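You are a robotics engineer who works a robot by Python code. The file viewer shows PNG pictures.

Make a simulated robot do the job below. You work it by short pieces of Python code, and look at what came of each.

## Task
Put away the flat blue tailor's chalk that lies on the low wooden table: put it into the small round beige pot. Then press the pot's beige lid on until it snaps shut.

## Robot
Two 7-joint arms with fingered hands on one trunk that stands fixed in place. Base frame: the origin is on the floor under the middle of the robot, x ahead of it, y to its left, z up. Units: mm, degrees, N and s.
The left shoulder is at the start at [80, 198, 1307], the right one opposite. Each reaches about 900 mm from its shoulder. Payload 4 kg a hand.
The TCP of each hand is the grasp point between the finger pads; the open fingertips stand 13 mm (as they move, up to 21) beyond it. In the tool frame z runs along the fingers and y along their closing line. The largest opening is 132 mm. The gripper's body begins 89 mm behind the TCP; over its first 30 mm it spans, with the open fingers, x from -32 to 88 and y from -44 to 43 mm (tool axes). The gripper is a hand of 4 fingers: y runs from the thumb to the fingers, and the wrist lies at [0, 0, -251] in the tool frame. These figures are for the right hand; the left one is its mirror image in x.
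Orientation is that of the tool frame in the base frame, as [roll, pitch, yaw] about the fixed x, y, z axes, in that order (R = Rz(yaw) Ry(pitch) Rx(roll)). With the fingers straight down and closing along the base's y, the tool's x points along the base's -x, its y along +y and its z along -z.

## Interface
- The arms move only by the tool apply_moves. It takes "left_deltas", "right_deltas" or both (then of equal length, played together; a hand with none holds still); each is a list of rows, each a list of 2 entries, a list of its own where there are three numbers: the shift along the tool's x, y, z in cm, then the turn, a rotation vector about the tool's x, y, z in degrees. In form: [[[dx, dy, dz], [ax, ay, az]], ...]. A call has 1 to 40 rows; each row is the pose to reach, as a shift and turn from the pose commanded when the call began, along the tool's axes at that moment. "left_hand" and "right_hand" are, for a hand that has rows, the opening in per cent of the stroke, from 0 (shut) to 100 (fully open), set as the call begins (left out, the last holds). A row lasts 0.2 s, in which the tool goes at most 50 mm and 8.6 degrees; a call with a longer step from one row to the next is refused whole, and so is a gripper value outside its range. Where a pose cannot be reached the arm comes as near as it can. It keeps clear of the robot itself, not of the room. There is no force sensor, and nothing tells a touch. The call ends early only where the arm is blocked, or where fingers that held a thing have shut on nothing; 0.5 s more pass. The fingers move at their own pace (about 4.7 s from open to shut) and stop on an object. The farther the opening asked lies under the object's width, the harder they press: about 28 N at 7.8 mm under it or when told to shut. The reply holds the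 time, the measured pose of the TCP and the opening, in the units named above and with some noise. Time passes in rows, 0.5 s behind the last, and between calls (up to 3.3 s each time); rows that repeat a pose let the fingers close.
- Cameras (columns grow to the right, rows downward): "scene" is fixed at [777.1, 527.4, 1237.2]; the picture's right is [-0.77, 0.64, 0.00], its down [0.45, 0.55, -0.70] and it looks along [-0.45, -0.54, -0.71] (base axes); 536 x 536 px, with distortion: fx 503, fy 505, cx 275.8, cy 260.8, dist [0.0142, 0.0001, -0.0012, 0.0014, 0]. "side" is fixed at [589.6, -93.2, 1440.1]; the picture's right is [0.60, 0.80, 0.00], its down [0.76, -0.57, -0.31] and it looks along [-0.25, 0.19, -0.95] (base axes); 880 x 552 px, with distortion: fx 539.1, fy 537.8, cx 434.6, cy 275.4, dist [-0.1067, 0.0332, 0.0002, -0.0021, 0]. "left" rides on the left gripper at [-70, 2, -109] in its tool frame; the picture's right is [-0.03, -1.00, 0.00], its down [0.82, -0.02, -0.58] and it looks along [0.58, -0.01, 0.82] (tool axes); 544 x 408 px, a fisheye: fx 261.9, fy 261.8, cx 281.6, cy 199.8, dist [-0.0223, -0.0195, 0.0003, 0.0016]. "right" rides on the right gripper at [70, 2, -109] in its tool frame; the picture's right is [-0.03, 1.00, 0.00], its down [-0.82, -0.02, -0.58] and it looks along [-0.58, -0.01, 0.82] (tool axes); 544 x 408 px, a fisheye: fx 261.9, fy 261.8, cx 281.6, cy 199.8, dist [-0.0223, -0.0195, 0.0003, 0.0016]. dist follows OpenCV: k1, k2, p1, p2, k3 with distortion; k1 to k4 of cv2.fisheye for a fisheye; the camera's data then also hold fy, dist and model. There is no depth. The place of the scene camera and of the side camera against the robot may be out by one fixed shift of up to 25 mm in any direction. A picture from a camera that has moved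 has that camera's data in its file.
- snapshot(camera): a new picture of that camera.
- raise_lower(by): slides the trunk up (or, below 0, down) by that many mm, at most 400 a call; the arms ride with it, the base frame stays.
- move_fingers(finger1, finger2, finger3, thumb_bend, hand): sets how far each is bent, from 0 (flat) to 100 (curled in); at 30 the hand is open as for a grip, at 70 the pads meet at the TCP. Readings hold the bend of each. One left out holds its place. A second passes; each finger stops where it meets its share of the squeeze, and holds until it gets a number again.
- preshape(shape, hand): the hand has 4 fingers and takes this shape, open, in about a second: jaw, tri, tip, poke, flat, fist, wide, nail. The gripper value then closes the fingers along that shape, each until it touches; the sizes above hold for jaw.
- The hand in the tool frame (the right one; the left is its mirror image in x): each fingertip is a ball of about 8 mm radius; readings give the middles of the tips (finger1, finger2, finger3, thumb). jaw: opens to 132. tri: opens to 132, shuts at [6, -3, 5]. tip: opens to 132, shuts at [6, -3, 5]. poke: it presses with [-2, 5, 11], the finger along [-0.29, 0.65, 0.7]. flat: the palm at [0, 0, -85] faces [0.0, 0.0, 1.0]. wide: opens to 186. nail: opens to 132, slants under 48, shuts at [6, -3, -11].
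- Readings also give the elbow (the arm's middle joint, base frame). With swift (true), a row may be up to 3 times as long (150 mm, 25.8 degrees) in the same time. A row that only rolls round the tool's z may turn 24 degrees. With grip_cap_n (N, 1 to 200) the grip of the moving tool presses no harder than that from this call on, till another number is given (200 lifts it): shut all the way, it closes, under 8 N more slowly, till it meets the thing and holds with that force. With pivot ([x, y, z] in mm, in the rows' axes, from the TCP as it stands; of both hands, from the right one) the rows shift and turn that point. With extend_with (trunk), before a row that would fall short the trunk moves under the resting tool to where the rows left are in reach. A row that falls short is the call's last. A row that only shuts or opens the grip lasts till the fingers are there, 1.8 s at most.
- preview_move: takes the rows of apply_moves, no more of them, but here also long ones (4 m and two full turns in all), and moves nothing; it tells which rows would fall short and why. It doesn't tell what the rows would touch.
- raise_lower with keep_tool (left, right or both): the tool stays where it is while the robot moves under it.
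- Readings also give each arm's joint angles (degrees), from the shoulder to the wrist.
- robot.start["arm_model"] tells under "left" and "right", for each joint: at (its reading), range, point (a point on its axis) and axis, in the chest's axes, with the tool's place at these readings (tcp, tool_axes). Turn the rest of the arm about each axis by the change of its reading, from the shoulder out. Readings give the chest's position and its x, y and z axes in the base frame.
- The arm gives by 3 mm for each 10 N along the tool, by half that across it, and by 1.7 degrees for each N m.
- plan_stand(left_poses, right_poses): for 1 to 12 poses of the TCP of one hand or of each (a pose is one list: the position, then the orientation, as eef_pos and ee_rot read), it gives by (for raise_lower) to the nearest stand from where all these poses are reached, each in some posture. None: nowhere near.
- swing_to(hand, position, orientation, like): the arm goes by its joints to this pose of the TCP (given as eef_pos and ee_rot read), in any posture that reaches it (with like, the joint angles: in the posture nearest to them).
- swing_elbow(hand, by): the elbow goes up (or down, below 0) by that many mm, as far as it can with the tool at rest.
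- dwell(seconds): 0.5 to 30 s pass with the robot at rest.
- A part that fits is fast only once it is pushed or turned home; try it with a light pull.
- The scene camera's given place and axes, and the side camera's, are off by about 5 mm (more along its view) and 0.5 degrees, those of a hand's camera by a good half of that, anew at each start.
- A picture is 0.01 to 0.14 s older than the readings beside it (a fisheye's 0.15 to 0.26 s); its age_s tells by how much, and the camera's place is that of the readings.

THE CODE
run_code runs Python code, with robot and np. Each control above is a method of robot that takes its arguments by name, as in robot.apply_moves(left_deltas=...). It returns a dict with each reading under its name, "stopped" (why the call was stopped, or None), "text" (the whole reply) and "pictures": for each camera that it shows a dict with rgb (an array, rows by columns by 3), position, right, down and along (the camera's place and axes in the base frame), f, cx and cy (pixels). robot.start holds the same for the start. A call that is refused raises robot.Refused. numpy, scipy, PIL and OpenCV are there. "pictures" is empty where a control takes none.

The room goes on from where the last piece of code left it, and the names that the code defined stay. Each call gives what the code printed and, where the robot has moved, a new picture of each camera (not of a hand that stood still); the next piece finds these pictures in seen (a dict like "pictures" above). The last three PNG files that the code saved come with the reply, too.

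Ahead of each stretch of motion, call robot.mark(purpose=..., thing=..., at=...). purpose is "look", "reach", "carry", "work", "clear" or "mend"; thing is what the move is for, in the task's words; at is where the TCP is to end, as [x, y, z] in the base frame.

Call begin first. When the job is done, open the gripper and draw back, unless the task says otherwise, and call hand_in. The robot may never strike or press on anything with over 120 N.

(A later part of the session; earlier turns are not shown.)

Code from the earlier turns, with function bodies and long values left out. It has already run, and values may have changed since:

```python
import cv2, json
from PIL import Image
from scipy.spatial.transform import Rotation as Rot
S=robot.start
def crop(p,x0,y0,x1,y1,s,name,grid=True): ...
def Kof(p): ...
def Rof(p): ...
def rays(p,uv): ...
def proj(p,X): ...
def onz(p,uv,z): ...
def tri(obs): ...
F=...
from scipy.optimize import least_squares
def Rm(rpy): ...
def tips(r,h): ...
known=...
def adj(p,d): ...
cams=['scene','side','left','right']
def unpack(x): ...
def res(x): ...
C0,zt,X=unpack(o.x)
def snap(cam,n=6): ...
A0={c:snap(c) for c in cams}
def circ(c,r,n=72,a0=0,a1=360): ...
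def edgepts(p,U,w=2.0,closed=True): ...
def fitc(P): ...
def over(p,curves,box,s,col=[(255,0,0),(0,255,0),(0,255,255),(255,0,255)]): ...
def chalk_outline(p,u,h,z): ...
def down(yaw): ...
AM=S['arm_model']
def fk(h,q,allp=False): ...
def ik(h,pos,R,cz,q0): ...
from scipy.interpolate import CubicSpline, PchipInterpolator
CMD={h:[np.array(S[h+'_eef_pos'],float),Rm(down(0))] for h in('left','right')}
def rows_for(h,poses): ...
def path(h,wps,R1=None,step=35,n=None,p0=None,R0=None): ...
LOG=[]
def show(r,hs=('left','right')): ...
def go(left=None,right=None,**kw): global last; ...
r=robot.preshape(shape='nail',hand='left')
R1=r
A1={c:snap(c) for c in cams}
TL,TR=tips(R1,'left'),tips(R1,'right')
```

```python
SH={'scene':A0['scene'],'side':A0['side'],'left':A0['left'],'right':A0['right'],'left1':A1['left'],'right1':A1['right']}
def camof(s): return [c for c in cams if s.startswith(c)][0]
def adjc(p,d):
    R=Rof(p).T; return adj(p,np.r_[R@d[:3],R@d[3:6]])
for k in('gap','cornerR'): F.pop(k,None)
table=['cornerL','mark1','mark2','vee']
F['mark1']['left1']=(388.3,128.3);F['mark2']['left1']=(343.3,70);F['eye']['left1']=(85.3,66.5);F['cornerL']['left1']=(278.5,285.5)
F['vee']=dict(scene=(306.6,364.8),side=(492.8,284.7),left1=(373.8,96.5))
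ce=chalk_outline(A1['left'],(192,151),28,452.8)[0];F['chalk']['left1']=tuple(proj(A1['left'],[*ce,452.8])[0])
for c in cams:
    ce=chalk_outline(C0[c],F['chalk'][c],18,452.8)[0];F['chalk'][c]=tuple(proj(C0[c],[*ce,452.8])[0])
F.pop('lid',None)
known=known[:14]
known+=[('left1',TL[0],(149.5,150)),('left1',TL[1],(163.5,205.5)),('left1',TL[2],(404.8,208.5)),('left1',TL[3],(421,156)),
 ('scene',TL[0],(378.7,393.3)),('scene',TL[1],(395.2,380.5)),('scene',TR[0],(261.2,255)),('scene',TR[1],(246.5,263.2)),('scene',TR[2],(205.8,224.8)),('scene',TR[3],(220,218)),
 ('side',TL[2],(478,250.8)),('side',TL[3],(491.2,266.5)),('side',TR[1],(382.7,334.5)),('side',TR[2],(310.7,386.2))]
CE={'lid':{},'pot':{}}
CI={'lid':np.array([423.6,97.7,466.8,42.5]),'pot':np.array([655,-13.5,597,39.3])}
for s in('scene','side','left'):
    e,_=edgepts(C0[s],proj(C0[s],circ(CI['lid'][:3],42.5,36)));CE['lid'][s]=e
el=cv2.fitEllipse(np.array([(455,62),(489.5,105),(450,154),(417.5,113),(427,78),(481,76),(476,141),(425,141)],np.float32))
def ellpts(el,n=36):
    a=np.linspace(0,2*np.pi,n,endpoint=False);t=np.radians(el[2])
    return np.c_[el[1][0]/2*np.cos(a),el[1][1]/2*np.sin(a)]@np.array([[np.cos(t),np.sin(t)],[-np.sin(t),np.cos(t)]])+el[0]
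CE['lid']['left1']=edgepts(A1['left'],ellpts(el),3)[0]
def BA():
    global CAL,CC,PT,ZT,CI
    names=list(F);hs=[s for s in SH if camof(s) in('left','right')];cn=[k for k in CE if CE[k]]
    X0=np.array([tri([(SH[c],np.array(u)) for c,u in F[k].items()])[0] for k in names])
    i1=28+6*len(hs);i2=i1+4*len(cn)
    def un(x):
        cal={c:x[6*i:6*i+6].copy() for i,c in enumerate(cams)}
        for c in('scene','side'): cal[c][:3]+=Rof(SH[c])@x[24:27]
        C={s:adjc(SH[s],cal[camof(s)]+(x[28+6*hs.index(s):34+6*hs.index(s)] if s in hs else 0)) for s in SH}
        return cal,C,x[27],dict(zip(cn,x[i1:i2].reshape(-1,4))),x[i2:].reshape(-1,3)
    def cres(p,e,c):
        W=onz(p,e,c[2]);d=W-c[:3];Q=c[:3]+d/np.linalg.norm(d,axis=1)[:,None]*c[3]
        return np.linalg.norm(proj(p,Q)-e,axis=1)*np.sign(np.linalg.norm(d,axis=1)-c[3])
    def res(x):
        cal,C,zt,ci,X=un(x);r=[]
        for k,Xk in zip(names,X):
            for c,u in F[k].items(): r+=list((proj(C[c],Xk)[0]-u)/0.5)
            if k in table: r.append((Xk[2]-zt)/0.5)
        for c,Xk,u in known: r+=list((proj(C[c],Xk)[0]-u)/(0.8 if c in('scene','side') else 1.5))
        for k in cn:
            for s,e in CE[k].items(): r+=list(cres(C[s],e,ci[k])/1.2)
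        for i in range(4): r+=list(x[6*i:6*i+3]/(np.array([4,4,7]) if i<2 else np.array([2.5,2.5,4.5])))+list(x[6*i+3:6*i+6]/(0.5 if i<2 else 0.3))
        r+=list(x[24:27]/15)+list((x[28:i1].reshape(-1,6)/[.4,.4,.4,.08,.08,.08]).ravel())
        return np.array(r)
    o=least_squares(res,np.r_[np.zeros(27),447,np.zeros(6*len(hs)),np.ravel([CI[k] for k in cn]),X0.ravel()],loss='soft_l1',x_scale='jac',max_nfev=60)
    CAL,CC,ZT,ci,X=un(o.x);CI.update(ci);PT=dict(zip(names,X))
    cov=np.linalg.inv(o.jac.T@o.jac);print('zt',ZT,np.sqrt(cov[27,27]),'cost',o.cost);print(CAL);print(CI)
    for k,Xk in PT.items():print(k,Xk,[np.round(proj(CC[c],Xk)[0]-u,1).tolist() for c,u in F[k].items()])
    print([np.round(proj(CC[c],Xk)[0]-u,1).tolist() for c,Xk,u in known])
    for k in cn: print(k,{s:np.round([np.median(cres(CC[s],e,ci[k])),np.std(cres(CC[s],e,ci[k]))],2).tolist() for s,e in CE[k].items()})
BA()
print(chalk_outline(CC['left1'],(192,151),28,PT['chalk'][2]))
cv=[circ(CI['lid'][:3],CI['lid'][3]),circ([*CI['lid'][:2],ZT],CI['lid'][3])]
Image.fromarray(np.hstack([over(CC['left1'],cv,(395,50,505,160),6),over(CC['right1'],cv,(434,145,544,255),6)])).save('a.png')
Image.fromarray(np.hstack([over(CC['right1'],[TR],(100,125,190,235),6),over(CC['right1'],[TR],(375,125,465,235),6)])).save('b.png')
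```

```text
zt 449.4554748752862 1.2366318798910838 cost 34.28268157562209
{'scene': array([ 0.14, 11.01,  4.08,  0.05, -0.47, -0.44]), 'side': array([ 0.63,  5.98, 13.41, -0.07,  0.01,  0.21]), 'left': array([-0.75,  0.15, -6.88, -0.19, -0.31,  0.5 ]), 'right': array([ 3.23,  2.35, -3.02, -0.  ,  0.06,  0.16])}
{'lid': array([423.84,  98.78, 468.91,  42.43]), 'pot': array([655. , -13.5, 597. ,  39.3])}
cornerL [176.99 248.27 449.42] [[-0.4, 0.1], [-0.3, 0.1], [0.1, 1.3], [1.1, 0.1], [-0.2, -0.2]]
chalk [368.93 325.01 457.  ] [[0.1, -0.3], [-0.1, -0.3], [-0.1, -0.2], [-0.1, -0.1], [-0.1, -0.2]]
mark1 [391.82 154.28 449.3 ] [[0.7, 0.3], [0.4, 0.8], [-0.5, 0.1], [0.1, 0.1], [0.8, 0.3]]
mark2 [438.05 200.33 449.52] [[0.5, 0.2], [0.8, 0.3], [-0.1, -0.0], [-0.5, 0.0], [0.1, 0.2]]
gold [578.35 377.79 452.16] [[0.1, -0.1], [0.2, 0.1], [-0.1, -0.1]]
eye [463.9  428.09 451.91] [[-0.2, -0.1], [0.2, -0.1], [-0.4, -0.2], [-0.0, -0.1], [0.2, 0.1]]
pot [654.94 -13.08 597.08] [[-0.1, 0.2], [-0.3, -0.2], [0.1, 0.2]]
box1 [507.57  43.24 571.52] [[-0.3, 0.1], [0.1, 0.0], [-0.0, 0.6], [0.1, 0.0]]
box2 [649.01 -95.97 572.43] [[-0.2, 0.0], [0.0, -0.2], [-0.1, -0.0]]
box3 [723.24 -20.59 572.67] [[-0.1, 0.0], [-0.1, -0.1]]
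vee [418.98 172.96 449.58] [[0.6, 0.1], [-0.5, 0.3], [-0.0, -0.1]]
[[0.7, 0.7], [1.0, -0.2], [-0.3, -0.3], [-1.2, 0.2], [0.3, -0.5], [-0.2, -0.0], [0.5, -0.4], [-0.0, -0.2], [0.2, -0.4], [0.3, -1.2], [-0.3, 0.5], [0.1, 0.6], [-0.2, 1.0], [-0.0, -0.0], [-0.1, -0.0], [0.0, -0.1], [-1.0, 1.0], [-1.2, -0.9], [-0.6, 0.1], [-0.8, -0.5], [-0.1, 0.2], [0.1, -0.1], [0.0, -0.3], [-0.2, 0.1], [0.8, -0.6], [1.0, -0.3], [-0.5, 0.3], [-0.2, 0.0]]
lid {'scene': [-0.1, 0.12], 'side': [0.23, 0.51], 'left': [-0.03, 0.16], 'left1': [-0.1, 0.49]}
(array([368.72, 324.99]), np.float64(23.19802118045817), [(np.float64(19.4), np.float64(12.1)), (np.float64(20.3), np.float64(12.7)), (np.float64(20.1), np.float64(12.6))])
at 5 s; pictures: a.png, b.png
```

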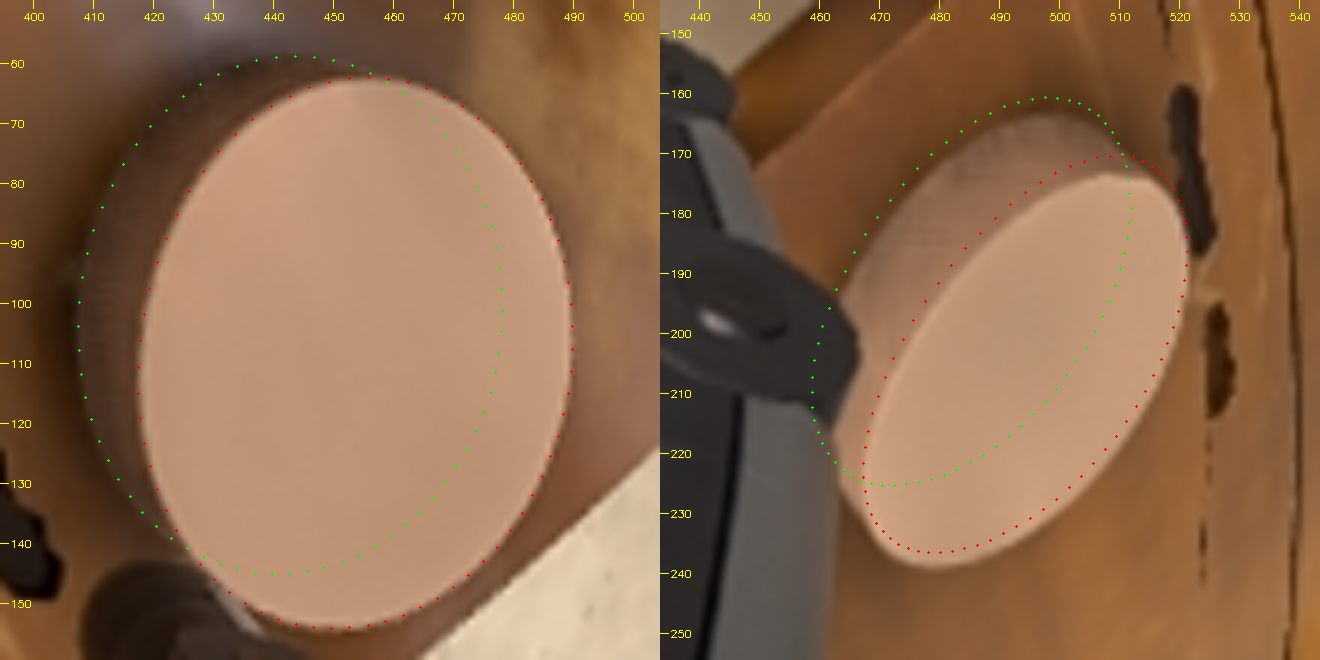

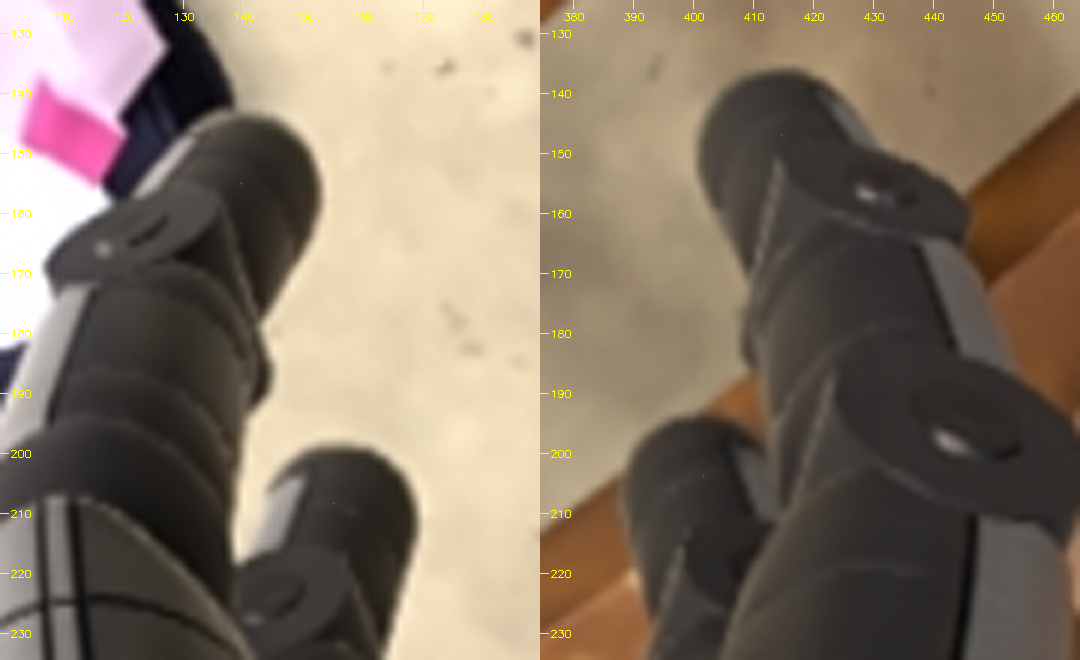

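```python
known+=[('right1',TR[3],(140.7,155.5)),('right1',TR[2],(157.3,210)),('right1',TR[0],(413,148.5)),('right1',TR[1],(399.7,205.3))]
CE['lid']['right1']=edgepts(A1['right'],proj(CC['right1'],circ(CI['lid'][:3],42.4,36))+[0.5,2.7],2)[0]
BA()
ch=PT['chalk'].copy()
Rg=Rm(down(-7))
tgt=ch-Rg@np.array([-6,-3,0]);tgt[2]=484
r=go(left=path('left',[tgt],Rg,n=14),left_hand=43/1.32)
R2=r;A2={c:snap(c) for c in('left','scene')}
```

```text
zt 449.9290469079799 1.1527430787199666 cost 38.529542472529336
{'scene': array([ 0.51, 11.  ,  4.32,  0.06, -0.51, -0.41]), 'side': array([ 0.32,  5.56, 13.57, -0.11,  0.04,  0.19]), 'left': array([-1.  ,  0.25, -7.5 , -0.17, -0.22,  0.51]), 'right': array([ 4.03,  1.43, -4.33, -0.13, -0.05,  0.06])}
{'lid': array([424.49,  99.  , 470.37,  42.39]), 'pot': array([655. , -13.5, 597. ,  39.3])}
cornerL [177.4  247.95 449.88] [[-0.4, -0.0], [-0.4, 0.1], [0.2, 1.3], [1.3, 0.1], [-0.2, -0.2]]
chalk [369.17 324.83 457.27] [[0.1, -0.3], [-0.2, -0.2], [-0.1, -0.2], [-0.0, -0.1], [-0.0, -0.2]]
mark1 [392.16 154.07 449.77] [[0.6, 0.3], [0.3, 0.9], [-0.4, 0.2], [0.1, 0.2], [0.6, 0.3]]
mark2 [438.39 200.14 449.99] [[0.5, 0.2], [0.7, 0.4], [-0.0, 0.0], [-0.5, 0.1], [0.1, 0.2]]
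gold [578.52 377.57 452.78] [[0.1, -0.1], [0.1, 0.1], [-0.0, -0.1]]
eye [464.1  427.83 452.3 ] [[-0.1, -0.1], [0.2, -0.0], [-0.4, -0.2], [0.1, -0.1], [0.2, 0.1]]
pot [655.04 -12.89 597.87] [[-0.2, 0.2], [-0.2, -0.2], [0.1, 0.1]]
box1 [507.7   43.31 572.07] [[-0.3, 0.1], [0.1, -0.0], [-0.1, 0.8], [0.0, 0.1]]
box2 [649.16 -95.8  573.27] [[-0.3, -0.0], [0.0, -0.2], [-0.0, -0.1]]
box3 [723.27 -20.44 573.38] [[-0.2, 0.0], [-0.1, -0.1]]
vee [419.35 172.71 450.07] [[0.5, 0.1], [-0.6, 0.4], [-0.1, -0.1]]
[[0.7, 0.7], [1.0, -0.2], [-0.2, -0.3], [-1.1, 0.2], [0.3, -0.4], [-0.2, 0.1], [0.5, -0.3], [-0.0, -0.1], [0.2, -0.3], [0.3, -1.1], [-0.2, 0.5], [0.0, 0.6], [-0.3, 1.0], [-0.2, 0.0], [0.3, 0.1], [0.3, -0.2], [-1.7, 0.8], [-2.0, -0.8], [-0.5, 0.3], [-0.6, -0.4], [0.0, 0.3], [0.2, 0.0], [0.1, -0.2], [-0.1, 0.2], [0.7, -0.6], [0.9, -0.4], [-0.6, 0.2], [-0.4, -0.0], [-0.3, 1.1], [-1.7, -0.7], [0.3, 0.7], [0.6, 0.1]]
lid {'scene': [-0.09, 0.12], 'side': [0.14, 0.52], 'left': [-0.06, 0.16], 'left1': [-0.18, 0.49], 'right1': [0.15, 0.24]}
t 8.7 stopped None chest [1.5, 0.5, 998.3]
left [363.1, 328.6, 483.7] [-179.9, 0.0, 173.1] cmd [363.58 328.54 484.  ] open 41.4 nail [61.0, 61.0, 61.0, 44.0] 
   tips [[-18.3, 29.0, -11.1], [18.3, 29.0, -11.6], [18.0, -29.0, -10.6], [-17.5, -31.0, -10.4]] 
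   q [25.0, -30.1, 49.3, 82.9, 45.5, -127.8, 103.7]
at 9 s; pictures: scene, left, side
```

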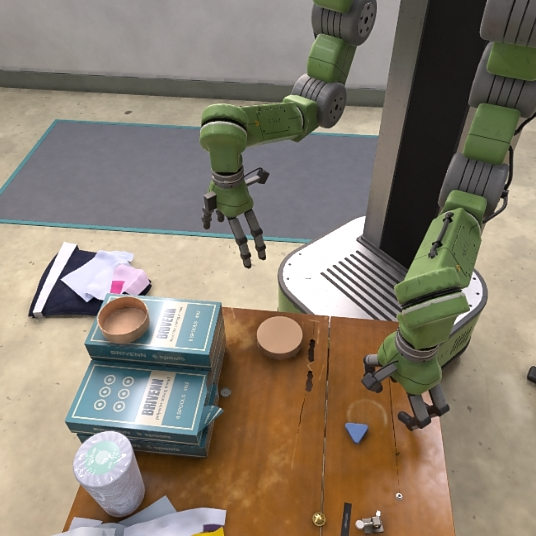

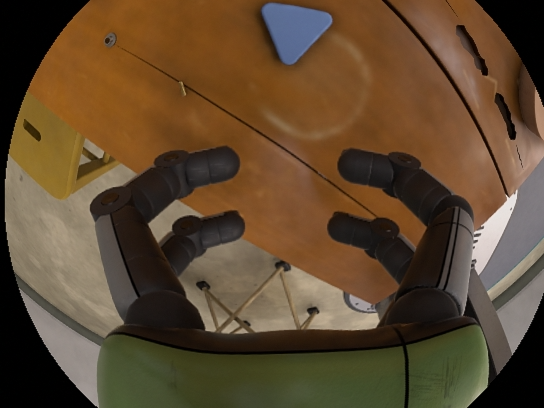

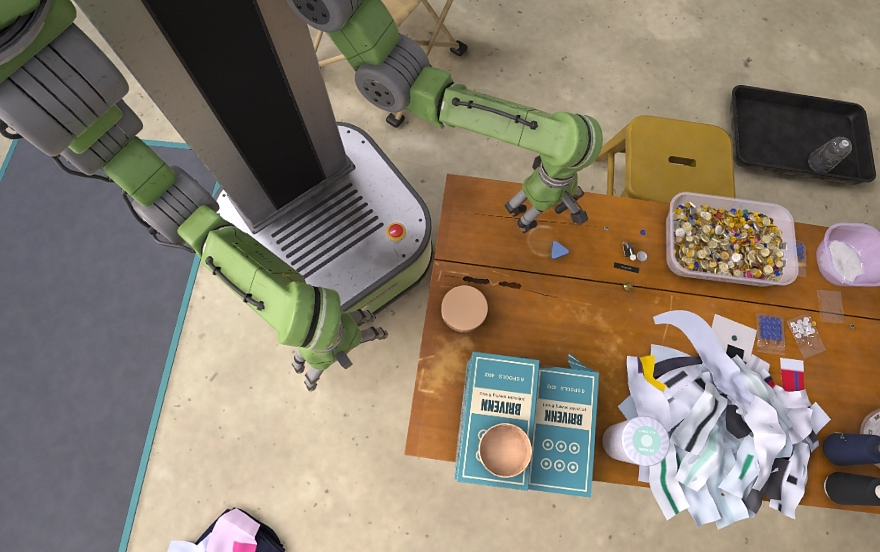

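```python
def cal(p,c): return adjc(p,CAL[c])
B={c:cal(snap(c),c) for c in('left','scene','side')}
print(chalk_outline(B['left'],(295,30),45,457.2))
print(chalk_outline(B['scene'],(356,432),18,457.2))
print(chalk_outline(B['side'],(559,250),18,457.2))
print('earlier',chalk_outline(cal(A2['left'],'left'),(295,30),45,457.2))
for nm in('lid','pot'):
    for c in('scene','side'):
        e,_=edgepts(B[c],proj(B[c],circ(CI[nm][:3],CI[nm][3]))); print(nm,c,fitc(onz(B[c],e,CI[nm][2])))
Image.fromarray(over(B['left'],[tips(R2,'left')],(130,0,450,280),4)).save('a.png')
Image.fromarray(over(B['scene'],[tips(R2,'left')],(330,350,470,460),8)).save('b.png')
```

```text
(array([441.43, 316.12]), np.float64(44.81282856700995), [(np.float64(20.0), np.float64(12.2)), (np.float64(20.1), np.float64(12.4)), (np.float64(19.8), np.float64(12.3))])
(array([442.48, 317.49]), np.float64(45.43879419070484), [(np.float64(19.4), np.float64(12.1)), (np.float64(19.5), np.float64(12.1)), (np.float64(19.3), np.float64(12.1))])
(array([442.36, 317.3 ]), np.float64(44.2790542943717), [(np.float64(19.3), np.float64(12.0)), (np.float64(19.3), np.float64(12.0)), (np.float64(19.8), np.float64(12.1))])
earlier (array([441.43, 316.19]), np.float64(44.81142312252202), [(np.float64(20.0), np.float64(12.3)), (np.float64(20.3), np.float64(12.5)), (np.float64(19.9), np.float64(12.4))])
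lid scene (array([424.61,  99.18,  42.23]), np.float64(0.251685995269213))
lid side (array([424.69,  98.97,  42.68]), np.float64(0.3451696092934391))
pot scene (array([655.23, -14.22,  38.34]), np.float64(0.6834609963840421))
pot side (array([656.24, -11.58,  38.62]), np.float64(0.3796239177557226))
at 9 s; pictures: a.png, b.png
```

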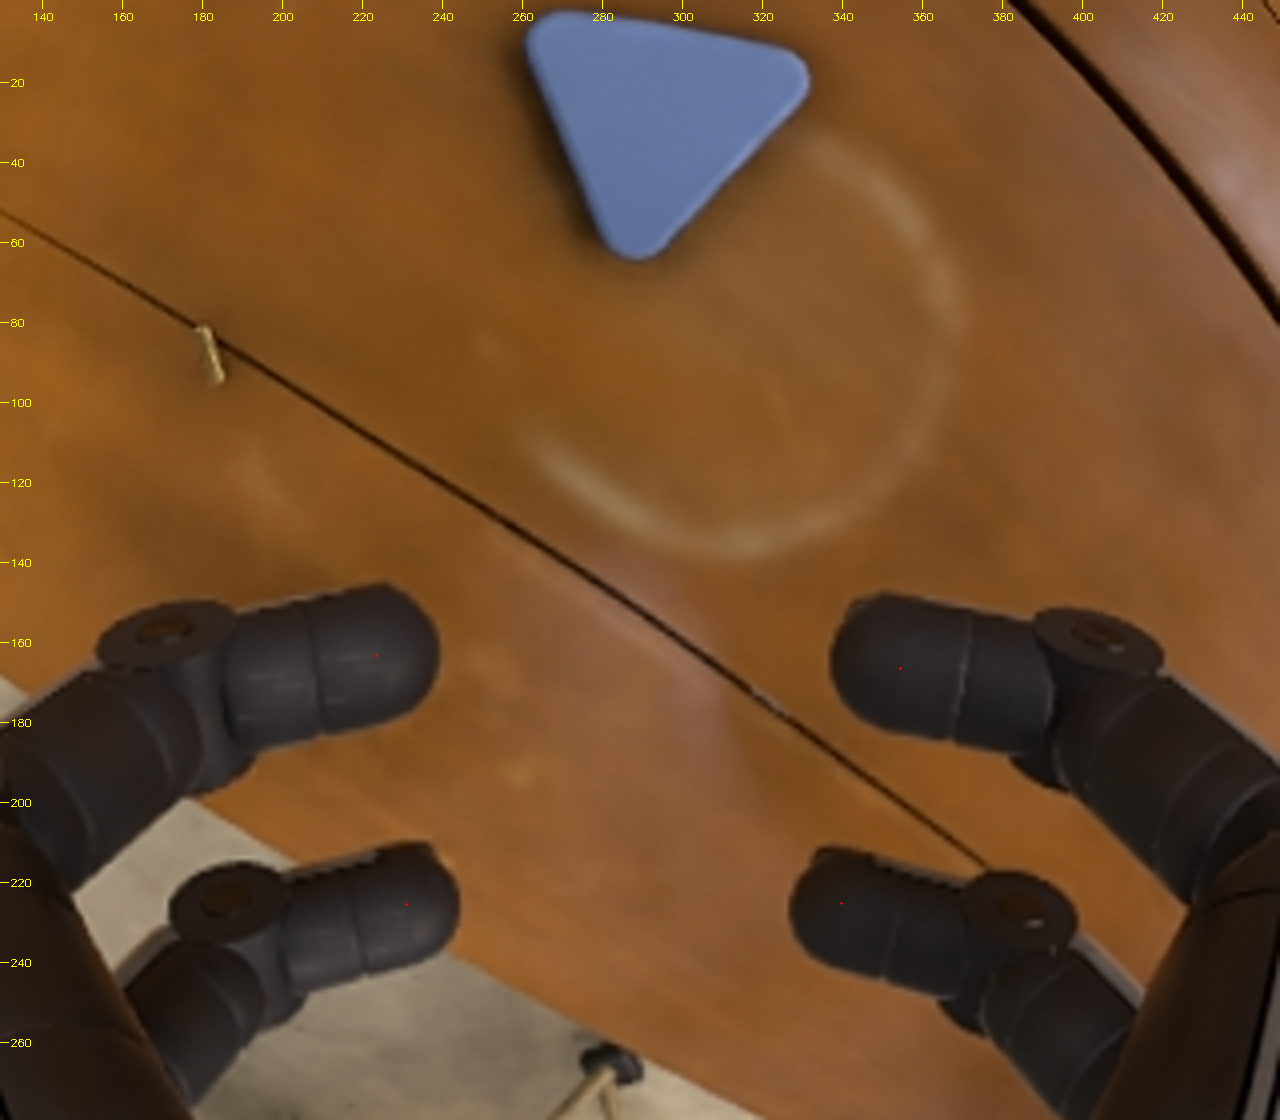

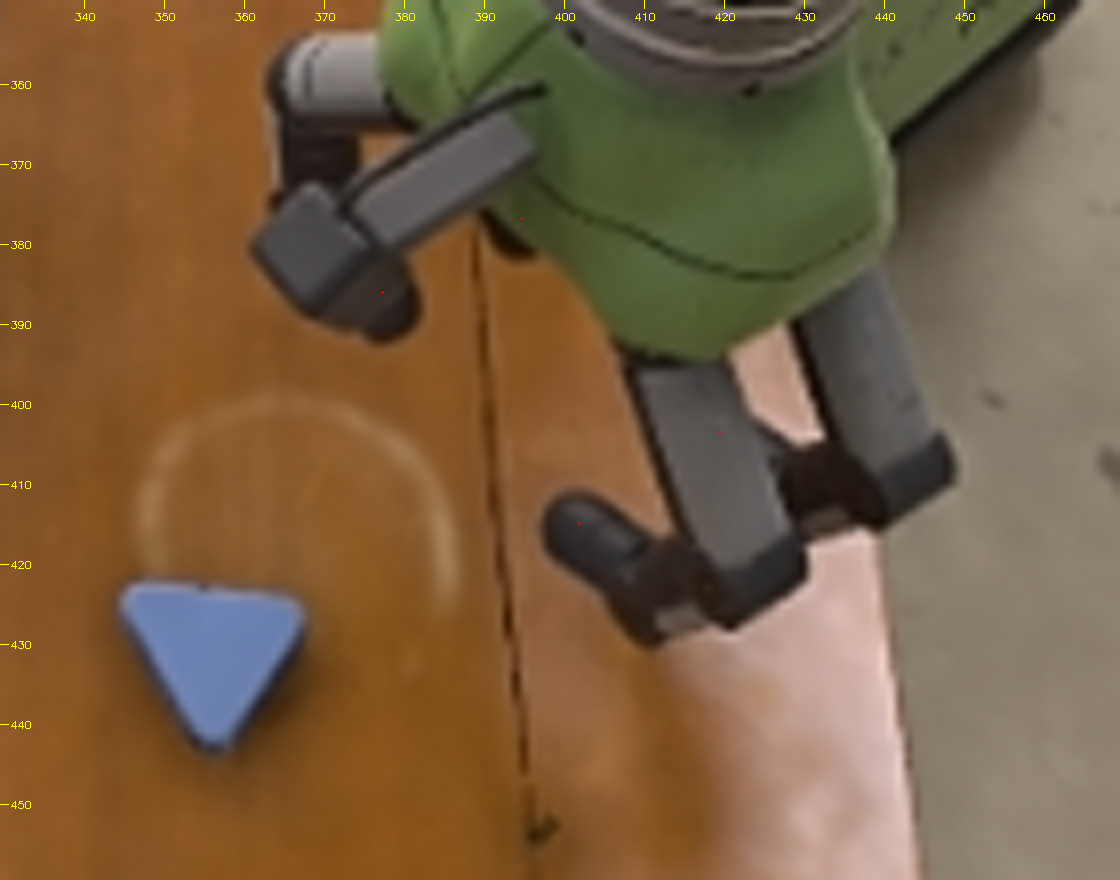

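```python
ch=np.array([441.5,316.3,457.2]);ang=44.8
Rg=Rm(down(ang-90));PIN=np.array([-18.3,-0.7,0])
mid=ch+3.85*np.array([np.cos(np.radians(ang)),np.sin(np.radians(ang)),0])
tgt=mid-Rg@PIN;tgt[2]=452.5
robot.mark(purpose='reach',thing="flat blue tailor's chalk",at=[float(tgt[0]),float(tgt[1]),447.0])
ps=path('left',[[tgt[0]-12,tgt[1],475],[tgt[0],tgt[1],464],tgt],Rg,n=12)
# finish the turn before the tips go below the chalk's top
R0=CMD['left'][1];rv=Rot.from_matrix(R0.T@Rg).as_rotvec()
for i in range(12):
    t=min(1,(i+1)/9);k=0.3*t+0.7*(3*t*t-2*t**3);ps[i]=(ps[i][0],R0@Rot.from_rotvec(rv*k).as_matrix())
print([p.round(1).tolist() for p,_ in ps])
r=go(left=ps)
R3=r;B={c:cal(snap(c),c) for c in('left','scene','side')}
print(chalk_outline(B['left'],(285,165),50,457.2),tips(r,'left'))
Image.fromarray(over(B['left'],[tips(r,'left')],(170,100,400,260),5)).save('a.png')
Image.fromarray(over(B['scene'],[tips(r,'left')],(300,380,440,490),8)).save('b.png')
```

```text
[[366.9, 328.9, 484.0], [372.3, 329.4, 483.8], [379.3, 330.1, 483.4], [387.6, 330.9, 482.5], [396.6, 331.6, 481.1], [406.0, 332.1, 479.1], [415.2, 332.4, 476.5], [423.7, 332.5, 473.2], [430.2, 332.5, 467.9], [431.8, 332.5, 461.3], [431.8, 332.5, 455.8], [431.8, 332.5, 452.5]]
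t 11.6 stopped None chest [1.7, 1.2, 994.4]
left [432.7, 332.4, 451.8] [-179.9, -0.1, 134.8] cmd [431.83 332.49 452.5 ] open 41.4 nail [61.0, 61.0, 61.0, 44.0] 
   tips [[-18.3, 29.0, -11.1], [18.3, 29.0, -11.6], [18.0, -29.0, -10.6], [-17.5, -31.0, -10.4]] 
   q [21.0, -12.5, 38.3, 72.7, 42.0, -122.0, 65.9]
(array([443.1, 314.8]), np.float64(40.91665409525799), [(np.float64(18.1), np.float64(13.1)), (np.float64(17.7), np.float64(11.0)), (np.float64(19.3), np.float64(13.5))]) [[466.2  339.85 462.82]
 [440.41 365.82 463.38]
 [399.47 324.74 462.48]
 [423.06 298.14 462.22]]
at 12 s; pictures: scene, left, side, a.png, b.png
```

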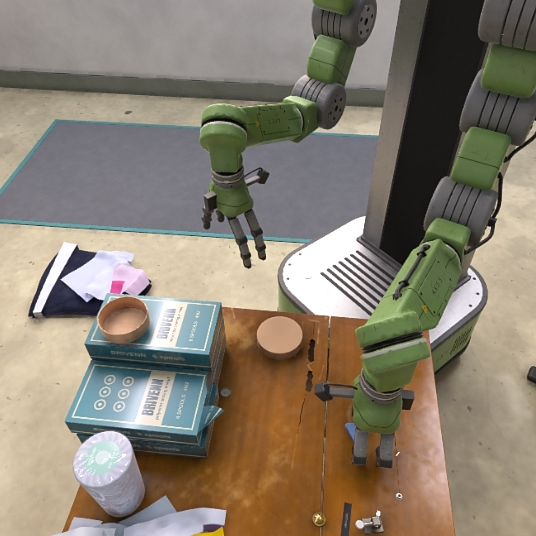

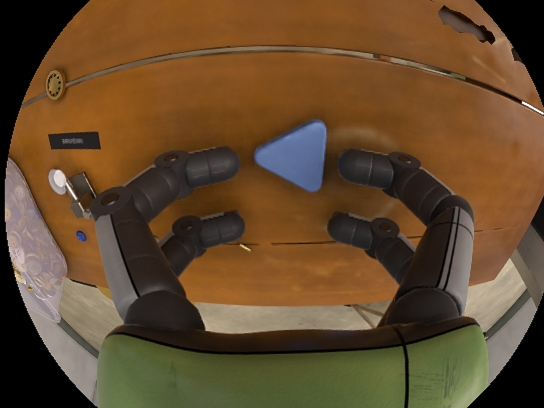

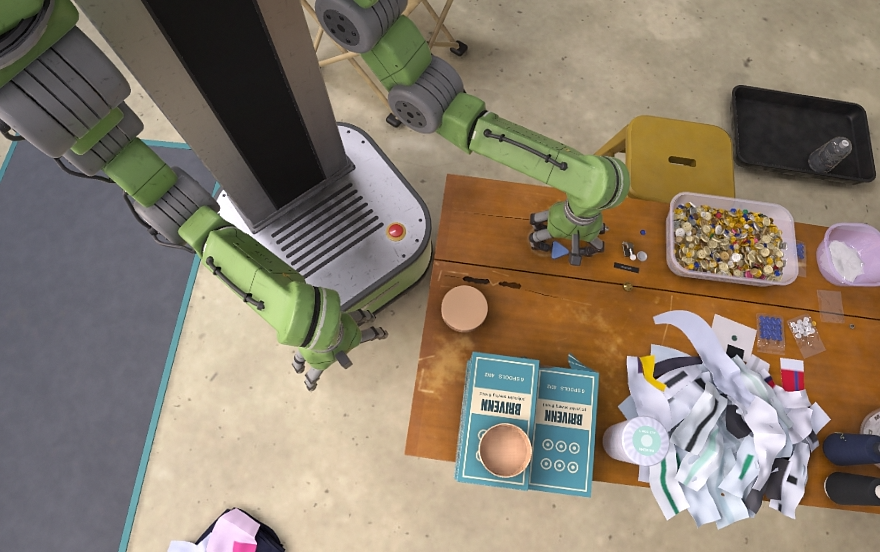

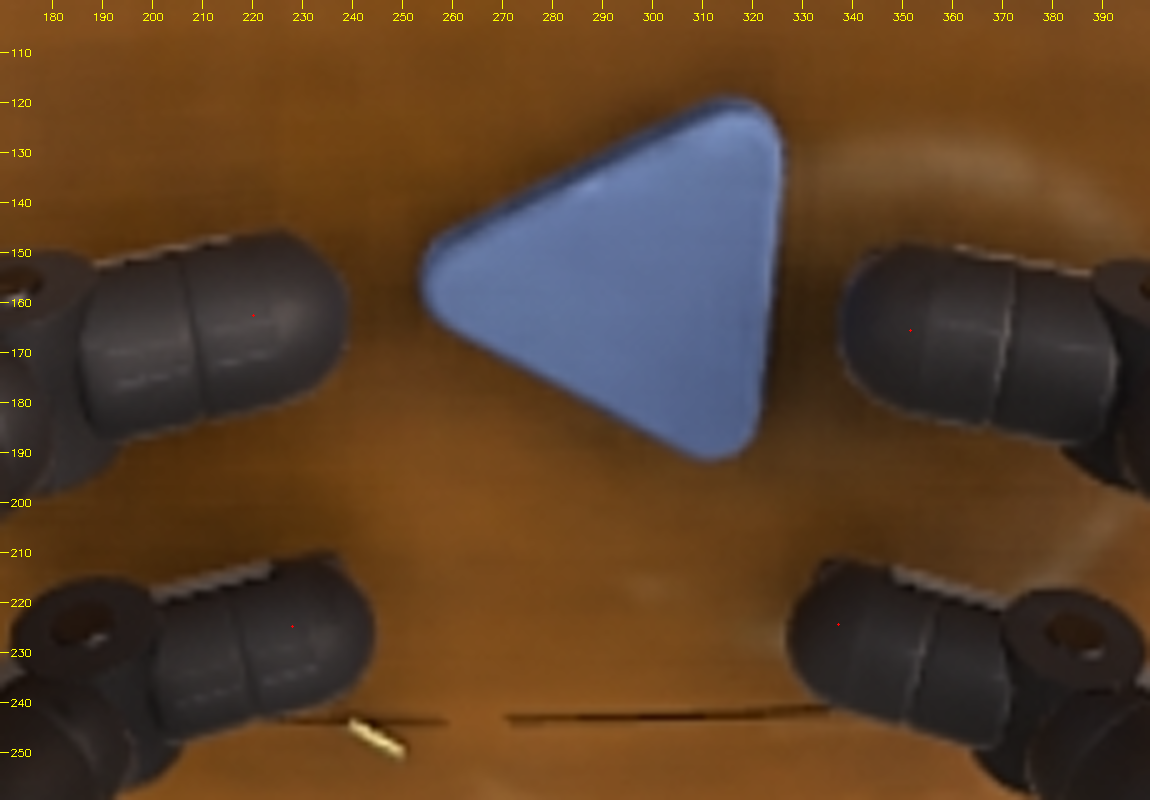

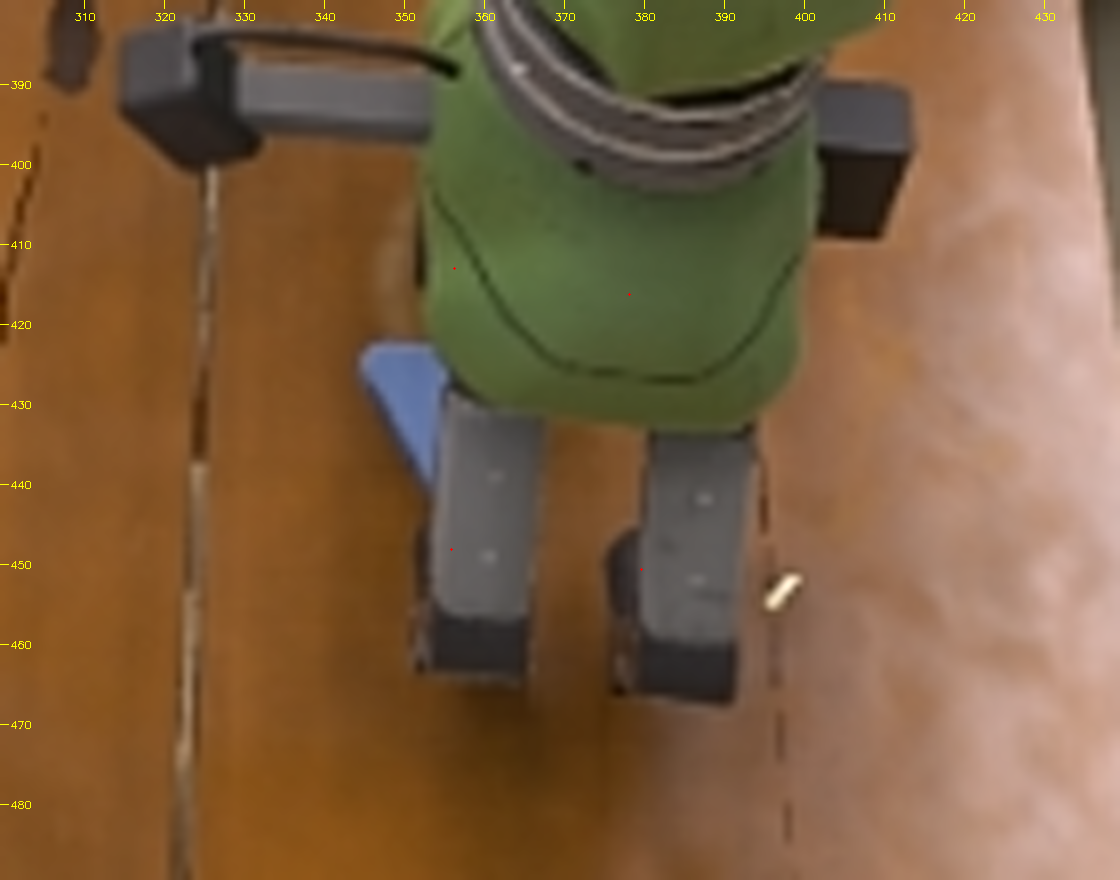

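```python
p=CMD['left'][0].copy()
r=go(left=[(p+[-0.2,0,-3.5],Rg),(p+[-0.3,0,-6],Rg)])
r=go(left=[(CMD['left'][0],Rg)],left_hand=0,grip_cap_n=5)
B={c:cal(snap(c),c) for c in('left',)}
Image.fromarray(over(B['left'],[tips(r,'left')],(170,100,400,260),5)).save('a.png')
```

```text
t 12.2 stopped None chest [1.5, 1.1, 994.6]
left [430.4, 332.0, 447.6] [-179.9, -0.1, 134.8] cmd [431.53 332.49 446.5 ] open 41.3 nail [61.0, 61.0, 61.0, 44.0] 
   tips [[-18.3, 29.0, -11.1], [18.3, 29.0, -11.6], [18.0, -29.0, -10.6], [-17.5, -31.0, -10.4]] 
   q [21.0, -12.3, 37.5, 72.4, 41.2, -120.8, 65.2]
t 14.5 stopped None chest [1.4, 1.0, 994.6]
left [430.8, 331.5, 447.3] [-180.0, -0.1, 134.8] cmd [431.53 332.49 446.5 ] open 14.1 nail [66.0, 75.0, 76.0, 51.0] 
   tips [[-17.8, 23.3, -11.3], [18.5, 5.8, -11.8], [18.0, -5.7, -12.0], [-18.1, -21.9, -11.6]] 
   q [21.0, -12.2, 37.5, 72.3, 41.3, -120.7, 65.2]
at 14 s; pictures: scene, left, side, a.png
```

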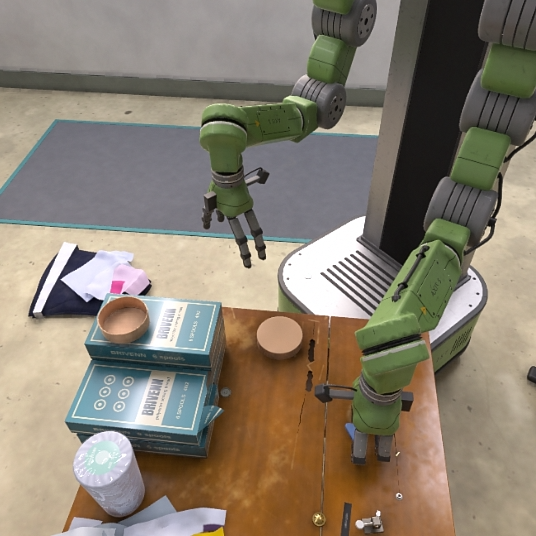

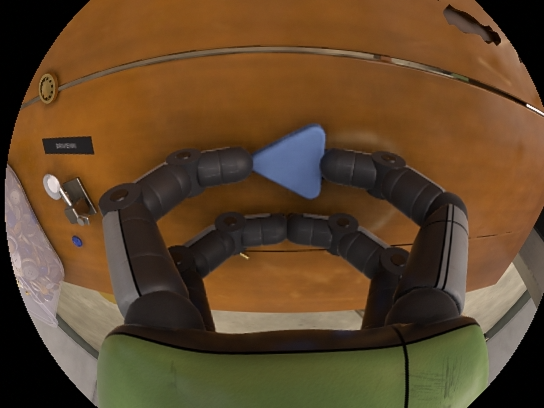

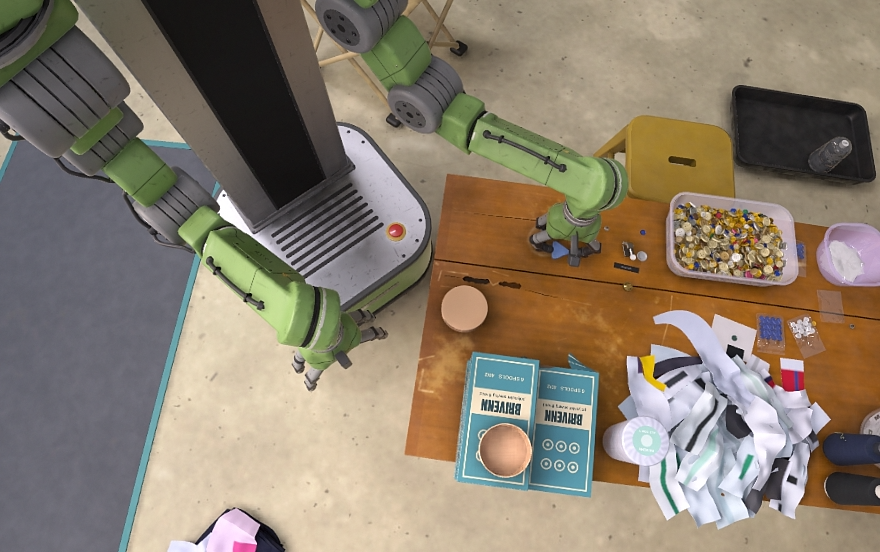

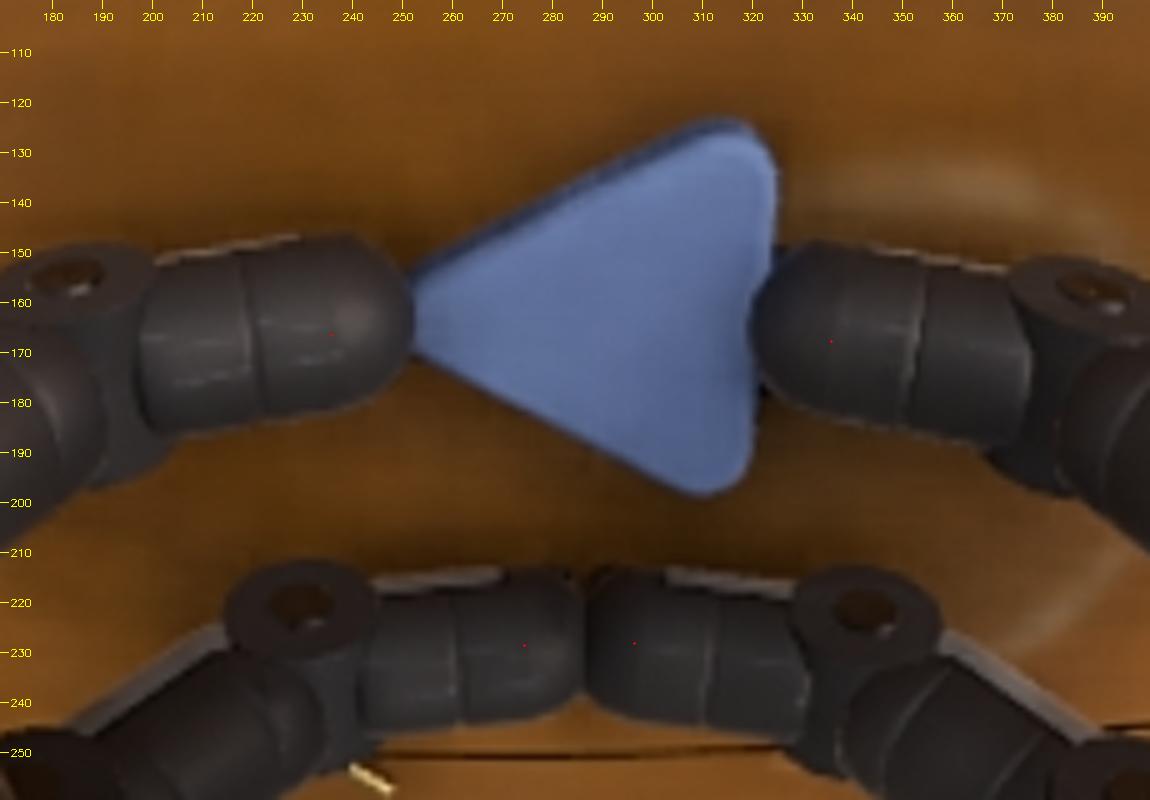

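```python
robot.mark(purpose='carry',thing="flat blue tailor's chalk",at=[648,-7,596])
p=CMD['left'][0].copy()
r=go(left=[(p+[0,0,z],Rg) for z in(5,13,21,29,37)])
B={c:cal(snap(c),c) for c in('left',)}
Image.fromarray(over(B['left'],[tips(r,'left')],(170,100,400,260),5)).save('a.png')
```

```text
t 15.8 stopped None chest [1.5, 1.1, 994.5]
left [430.1, 330.5, 483.7] [-179.9, -0.2, 134.9] cmd [431.53 332.49 483.5 ] open 13.7 nail [65.0, 75.0, 76.0, 51.0] 
   tips [[-17.7, 24.3, -10.8], [18.5, 5.8, -11.8], [18.0, -5.7, -12.0], [-17.9, -20.7, -9.8]] 
   q [20.9, -15.0, 44.0, 73.8, 46.3, -128.9, 70.2]
at 16 s; pictures: scene, left, side, a.png
```

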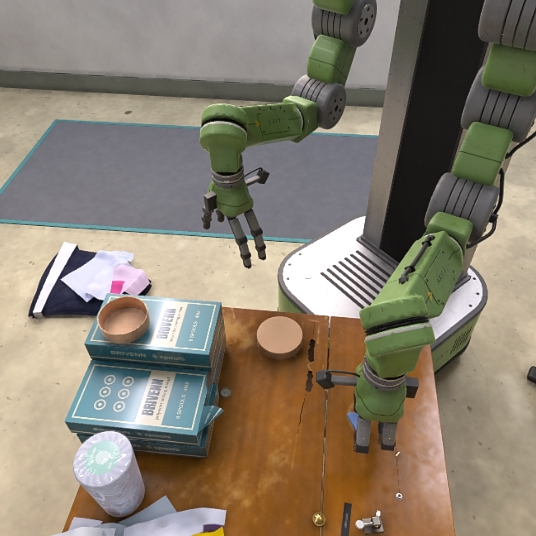

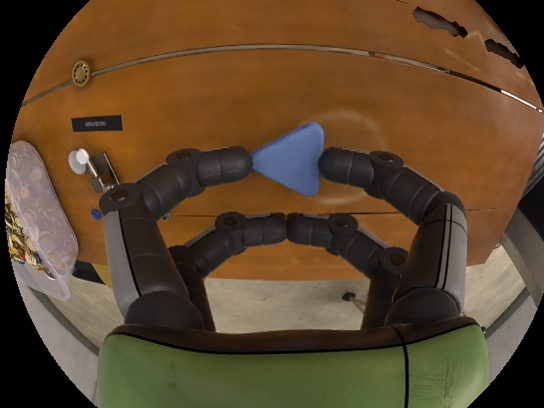

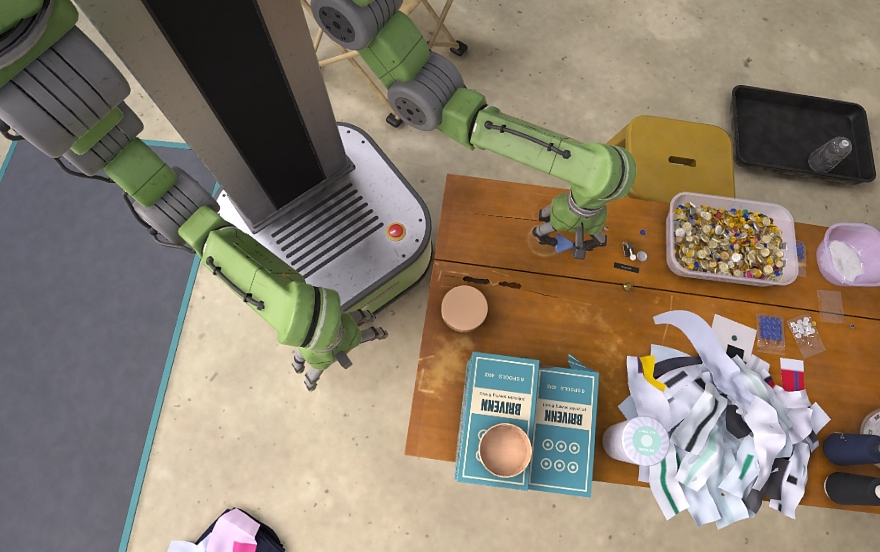

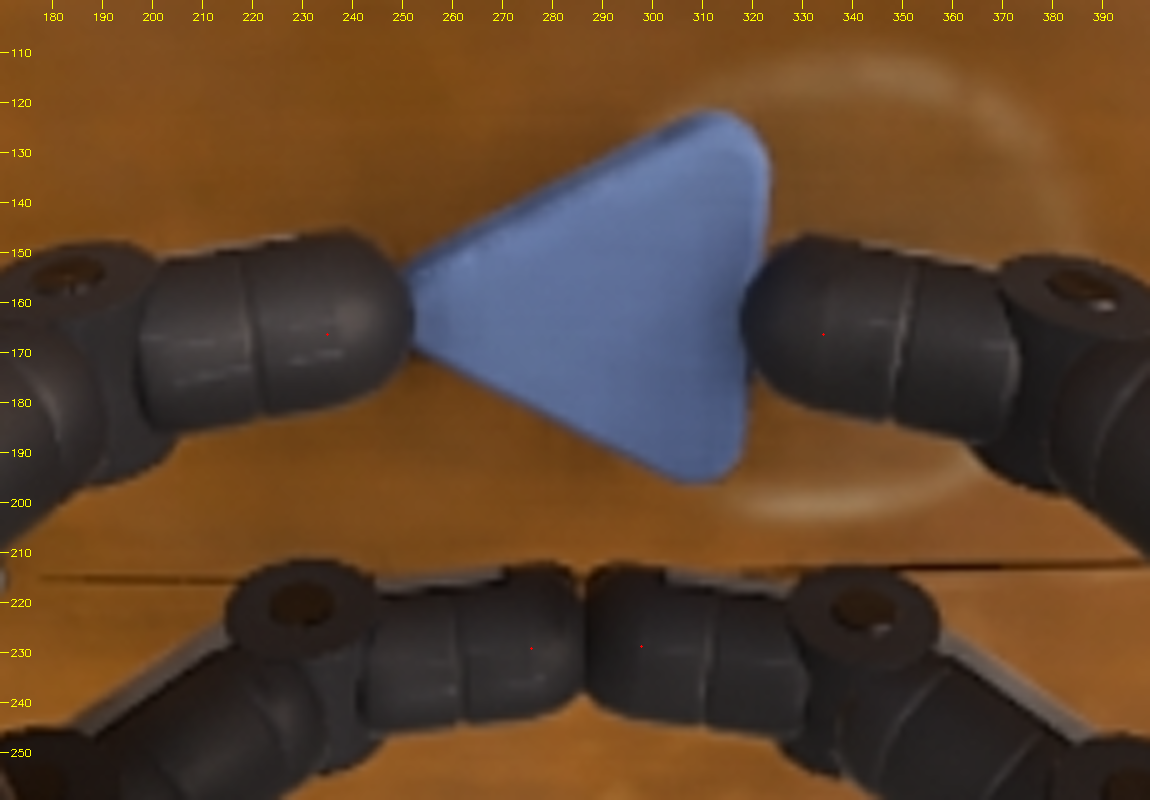

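```python
print(tri([(CC['scene'],np.array((103,457))),(CC['side'],np.array((647,440)))]))
pot=np.array([655.3,-12.9,597.9]);CH=np.array([-18,-2.5,0])
tgt=pot-Rg@CH;tgt[2]=616
ps=path('left',[[445,305,555],[510,200,622],[605,55,634],tgt],Rg,step=32)
print(len(ps),robot.preview_move(left_deltas=rows_for('left',ps))['text'])
r=go(left=ps)
R4=r;A4={c:snap(c) for c in('left','scene','side')};B={c:cal(A4[c],c) for c in A4}
Image.fromarray(over(B['left'],[tips(r,'left'),circ(pot,39.3)],(170,50,400,260),5)).save('a.png')
```

```text
(array([780.43, 171.14, 582.03]), [array([-0.8,  0.2]), array([-0.3, -0.6])])
21 every row is in reach
left fingertips at the last pose, as now bent (base frame): [[673.0, 5.0, 627.0], [635.0, 18.0, 628.0], [627.0, 10.0, 628.0], [641.0, -26.0, 626.0]]
t 20.6 stopped None chest [2.2, 0.3, 995.9]
left [644.3, 0.2, 614.4] [-179.9, -0.3, 134.9] cmd [644.39   1.63 616.  ] open 13.8 nail [64.0, 75.0, 76.0, 51.0] 
   tips [[-18.2, 24.1, -10.6], [18.5, 5.8, -11.8], [18.0, -5.7, -12.0], [-18.0, -19.6, -10.6]] 
   q [-19.3, 44.8, 28.8, 23.7, 41.1, -120.4, 105.2]
at 21 s; pictures: scene, left, side, a.png
```

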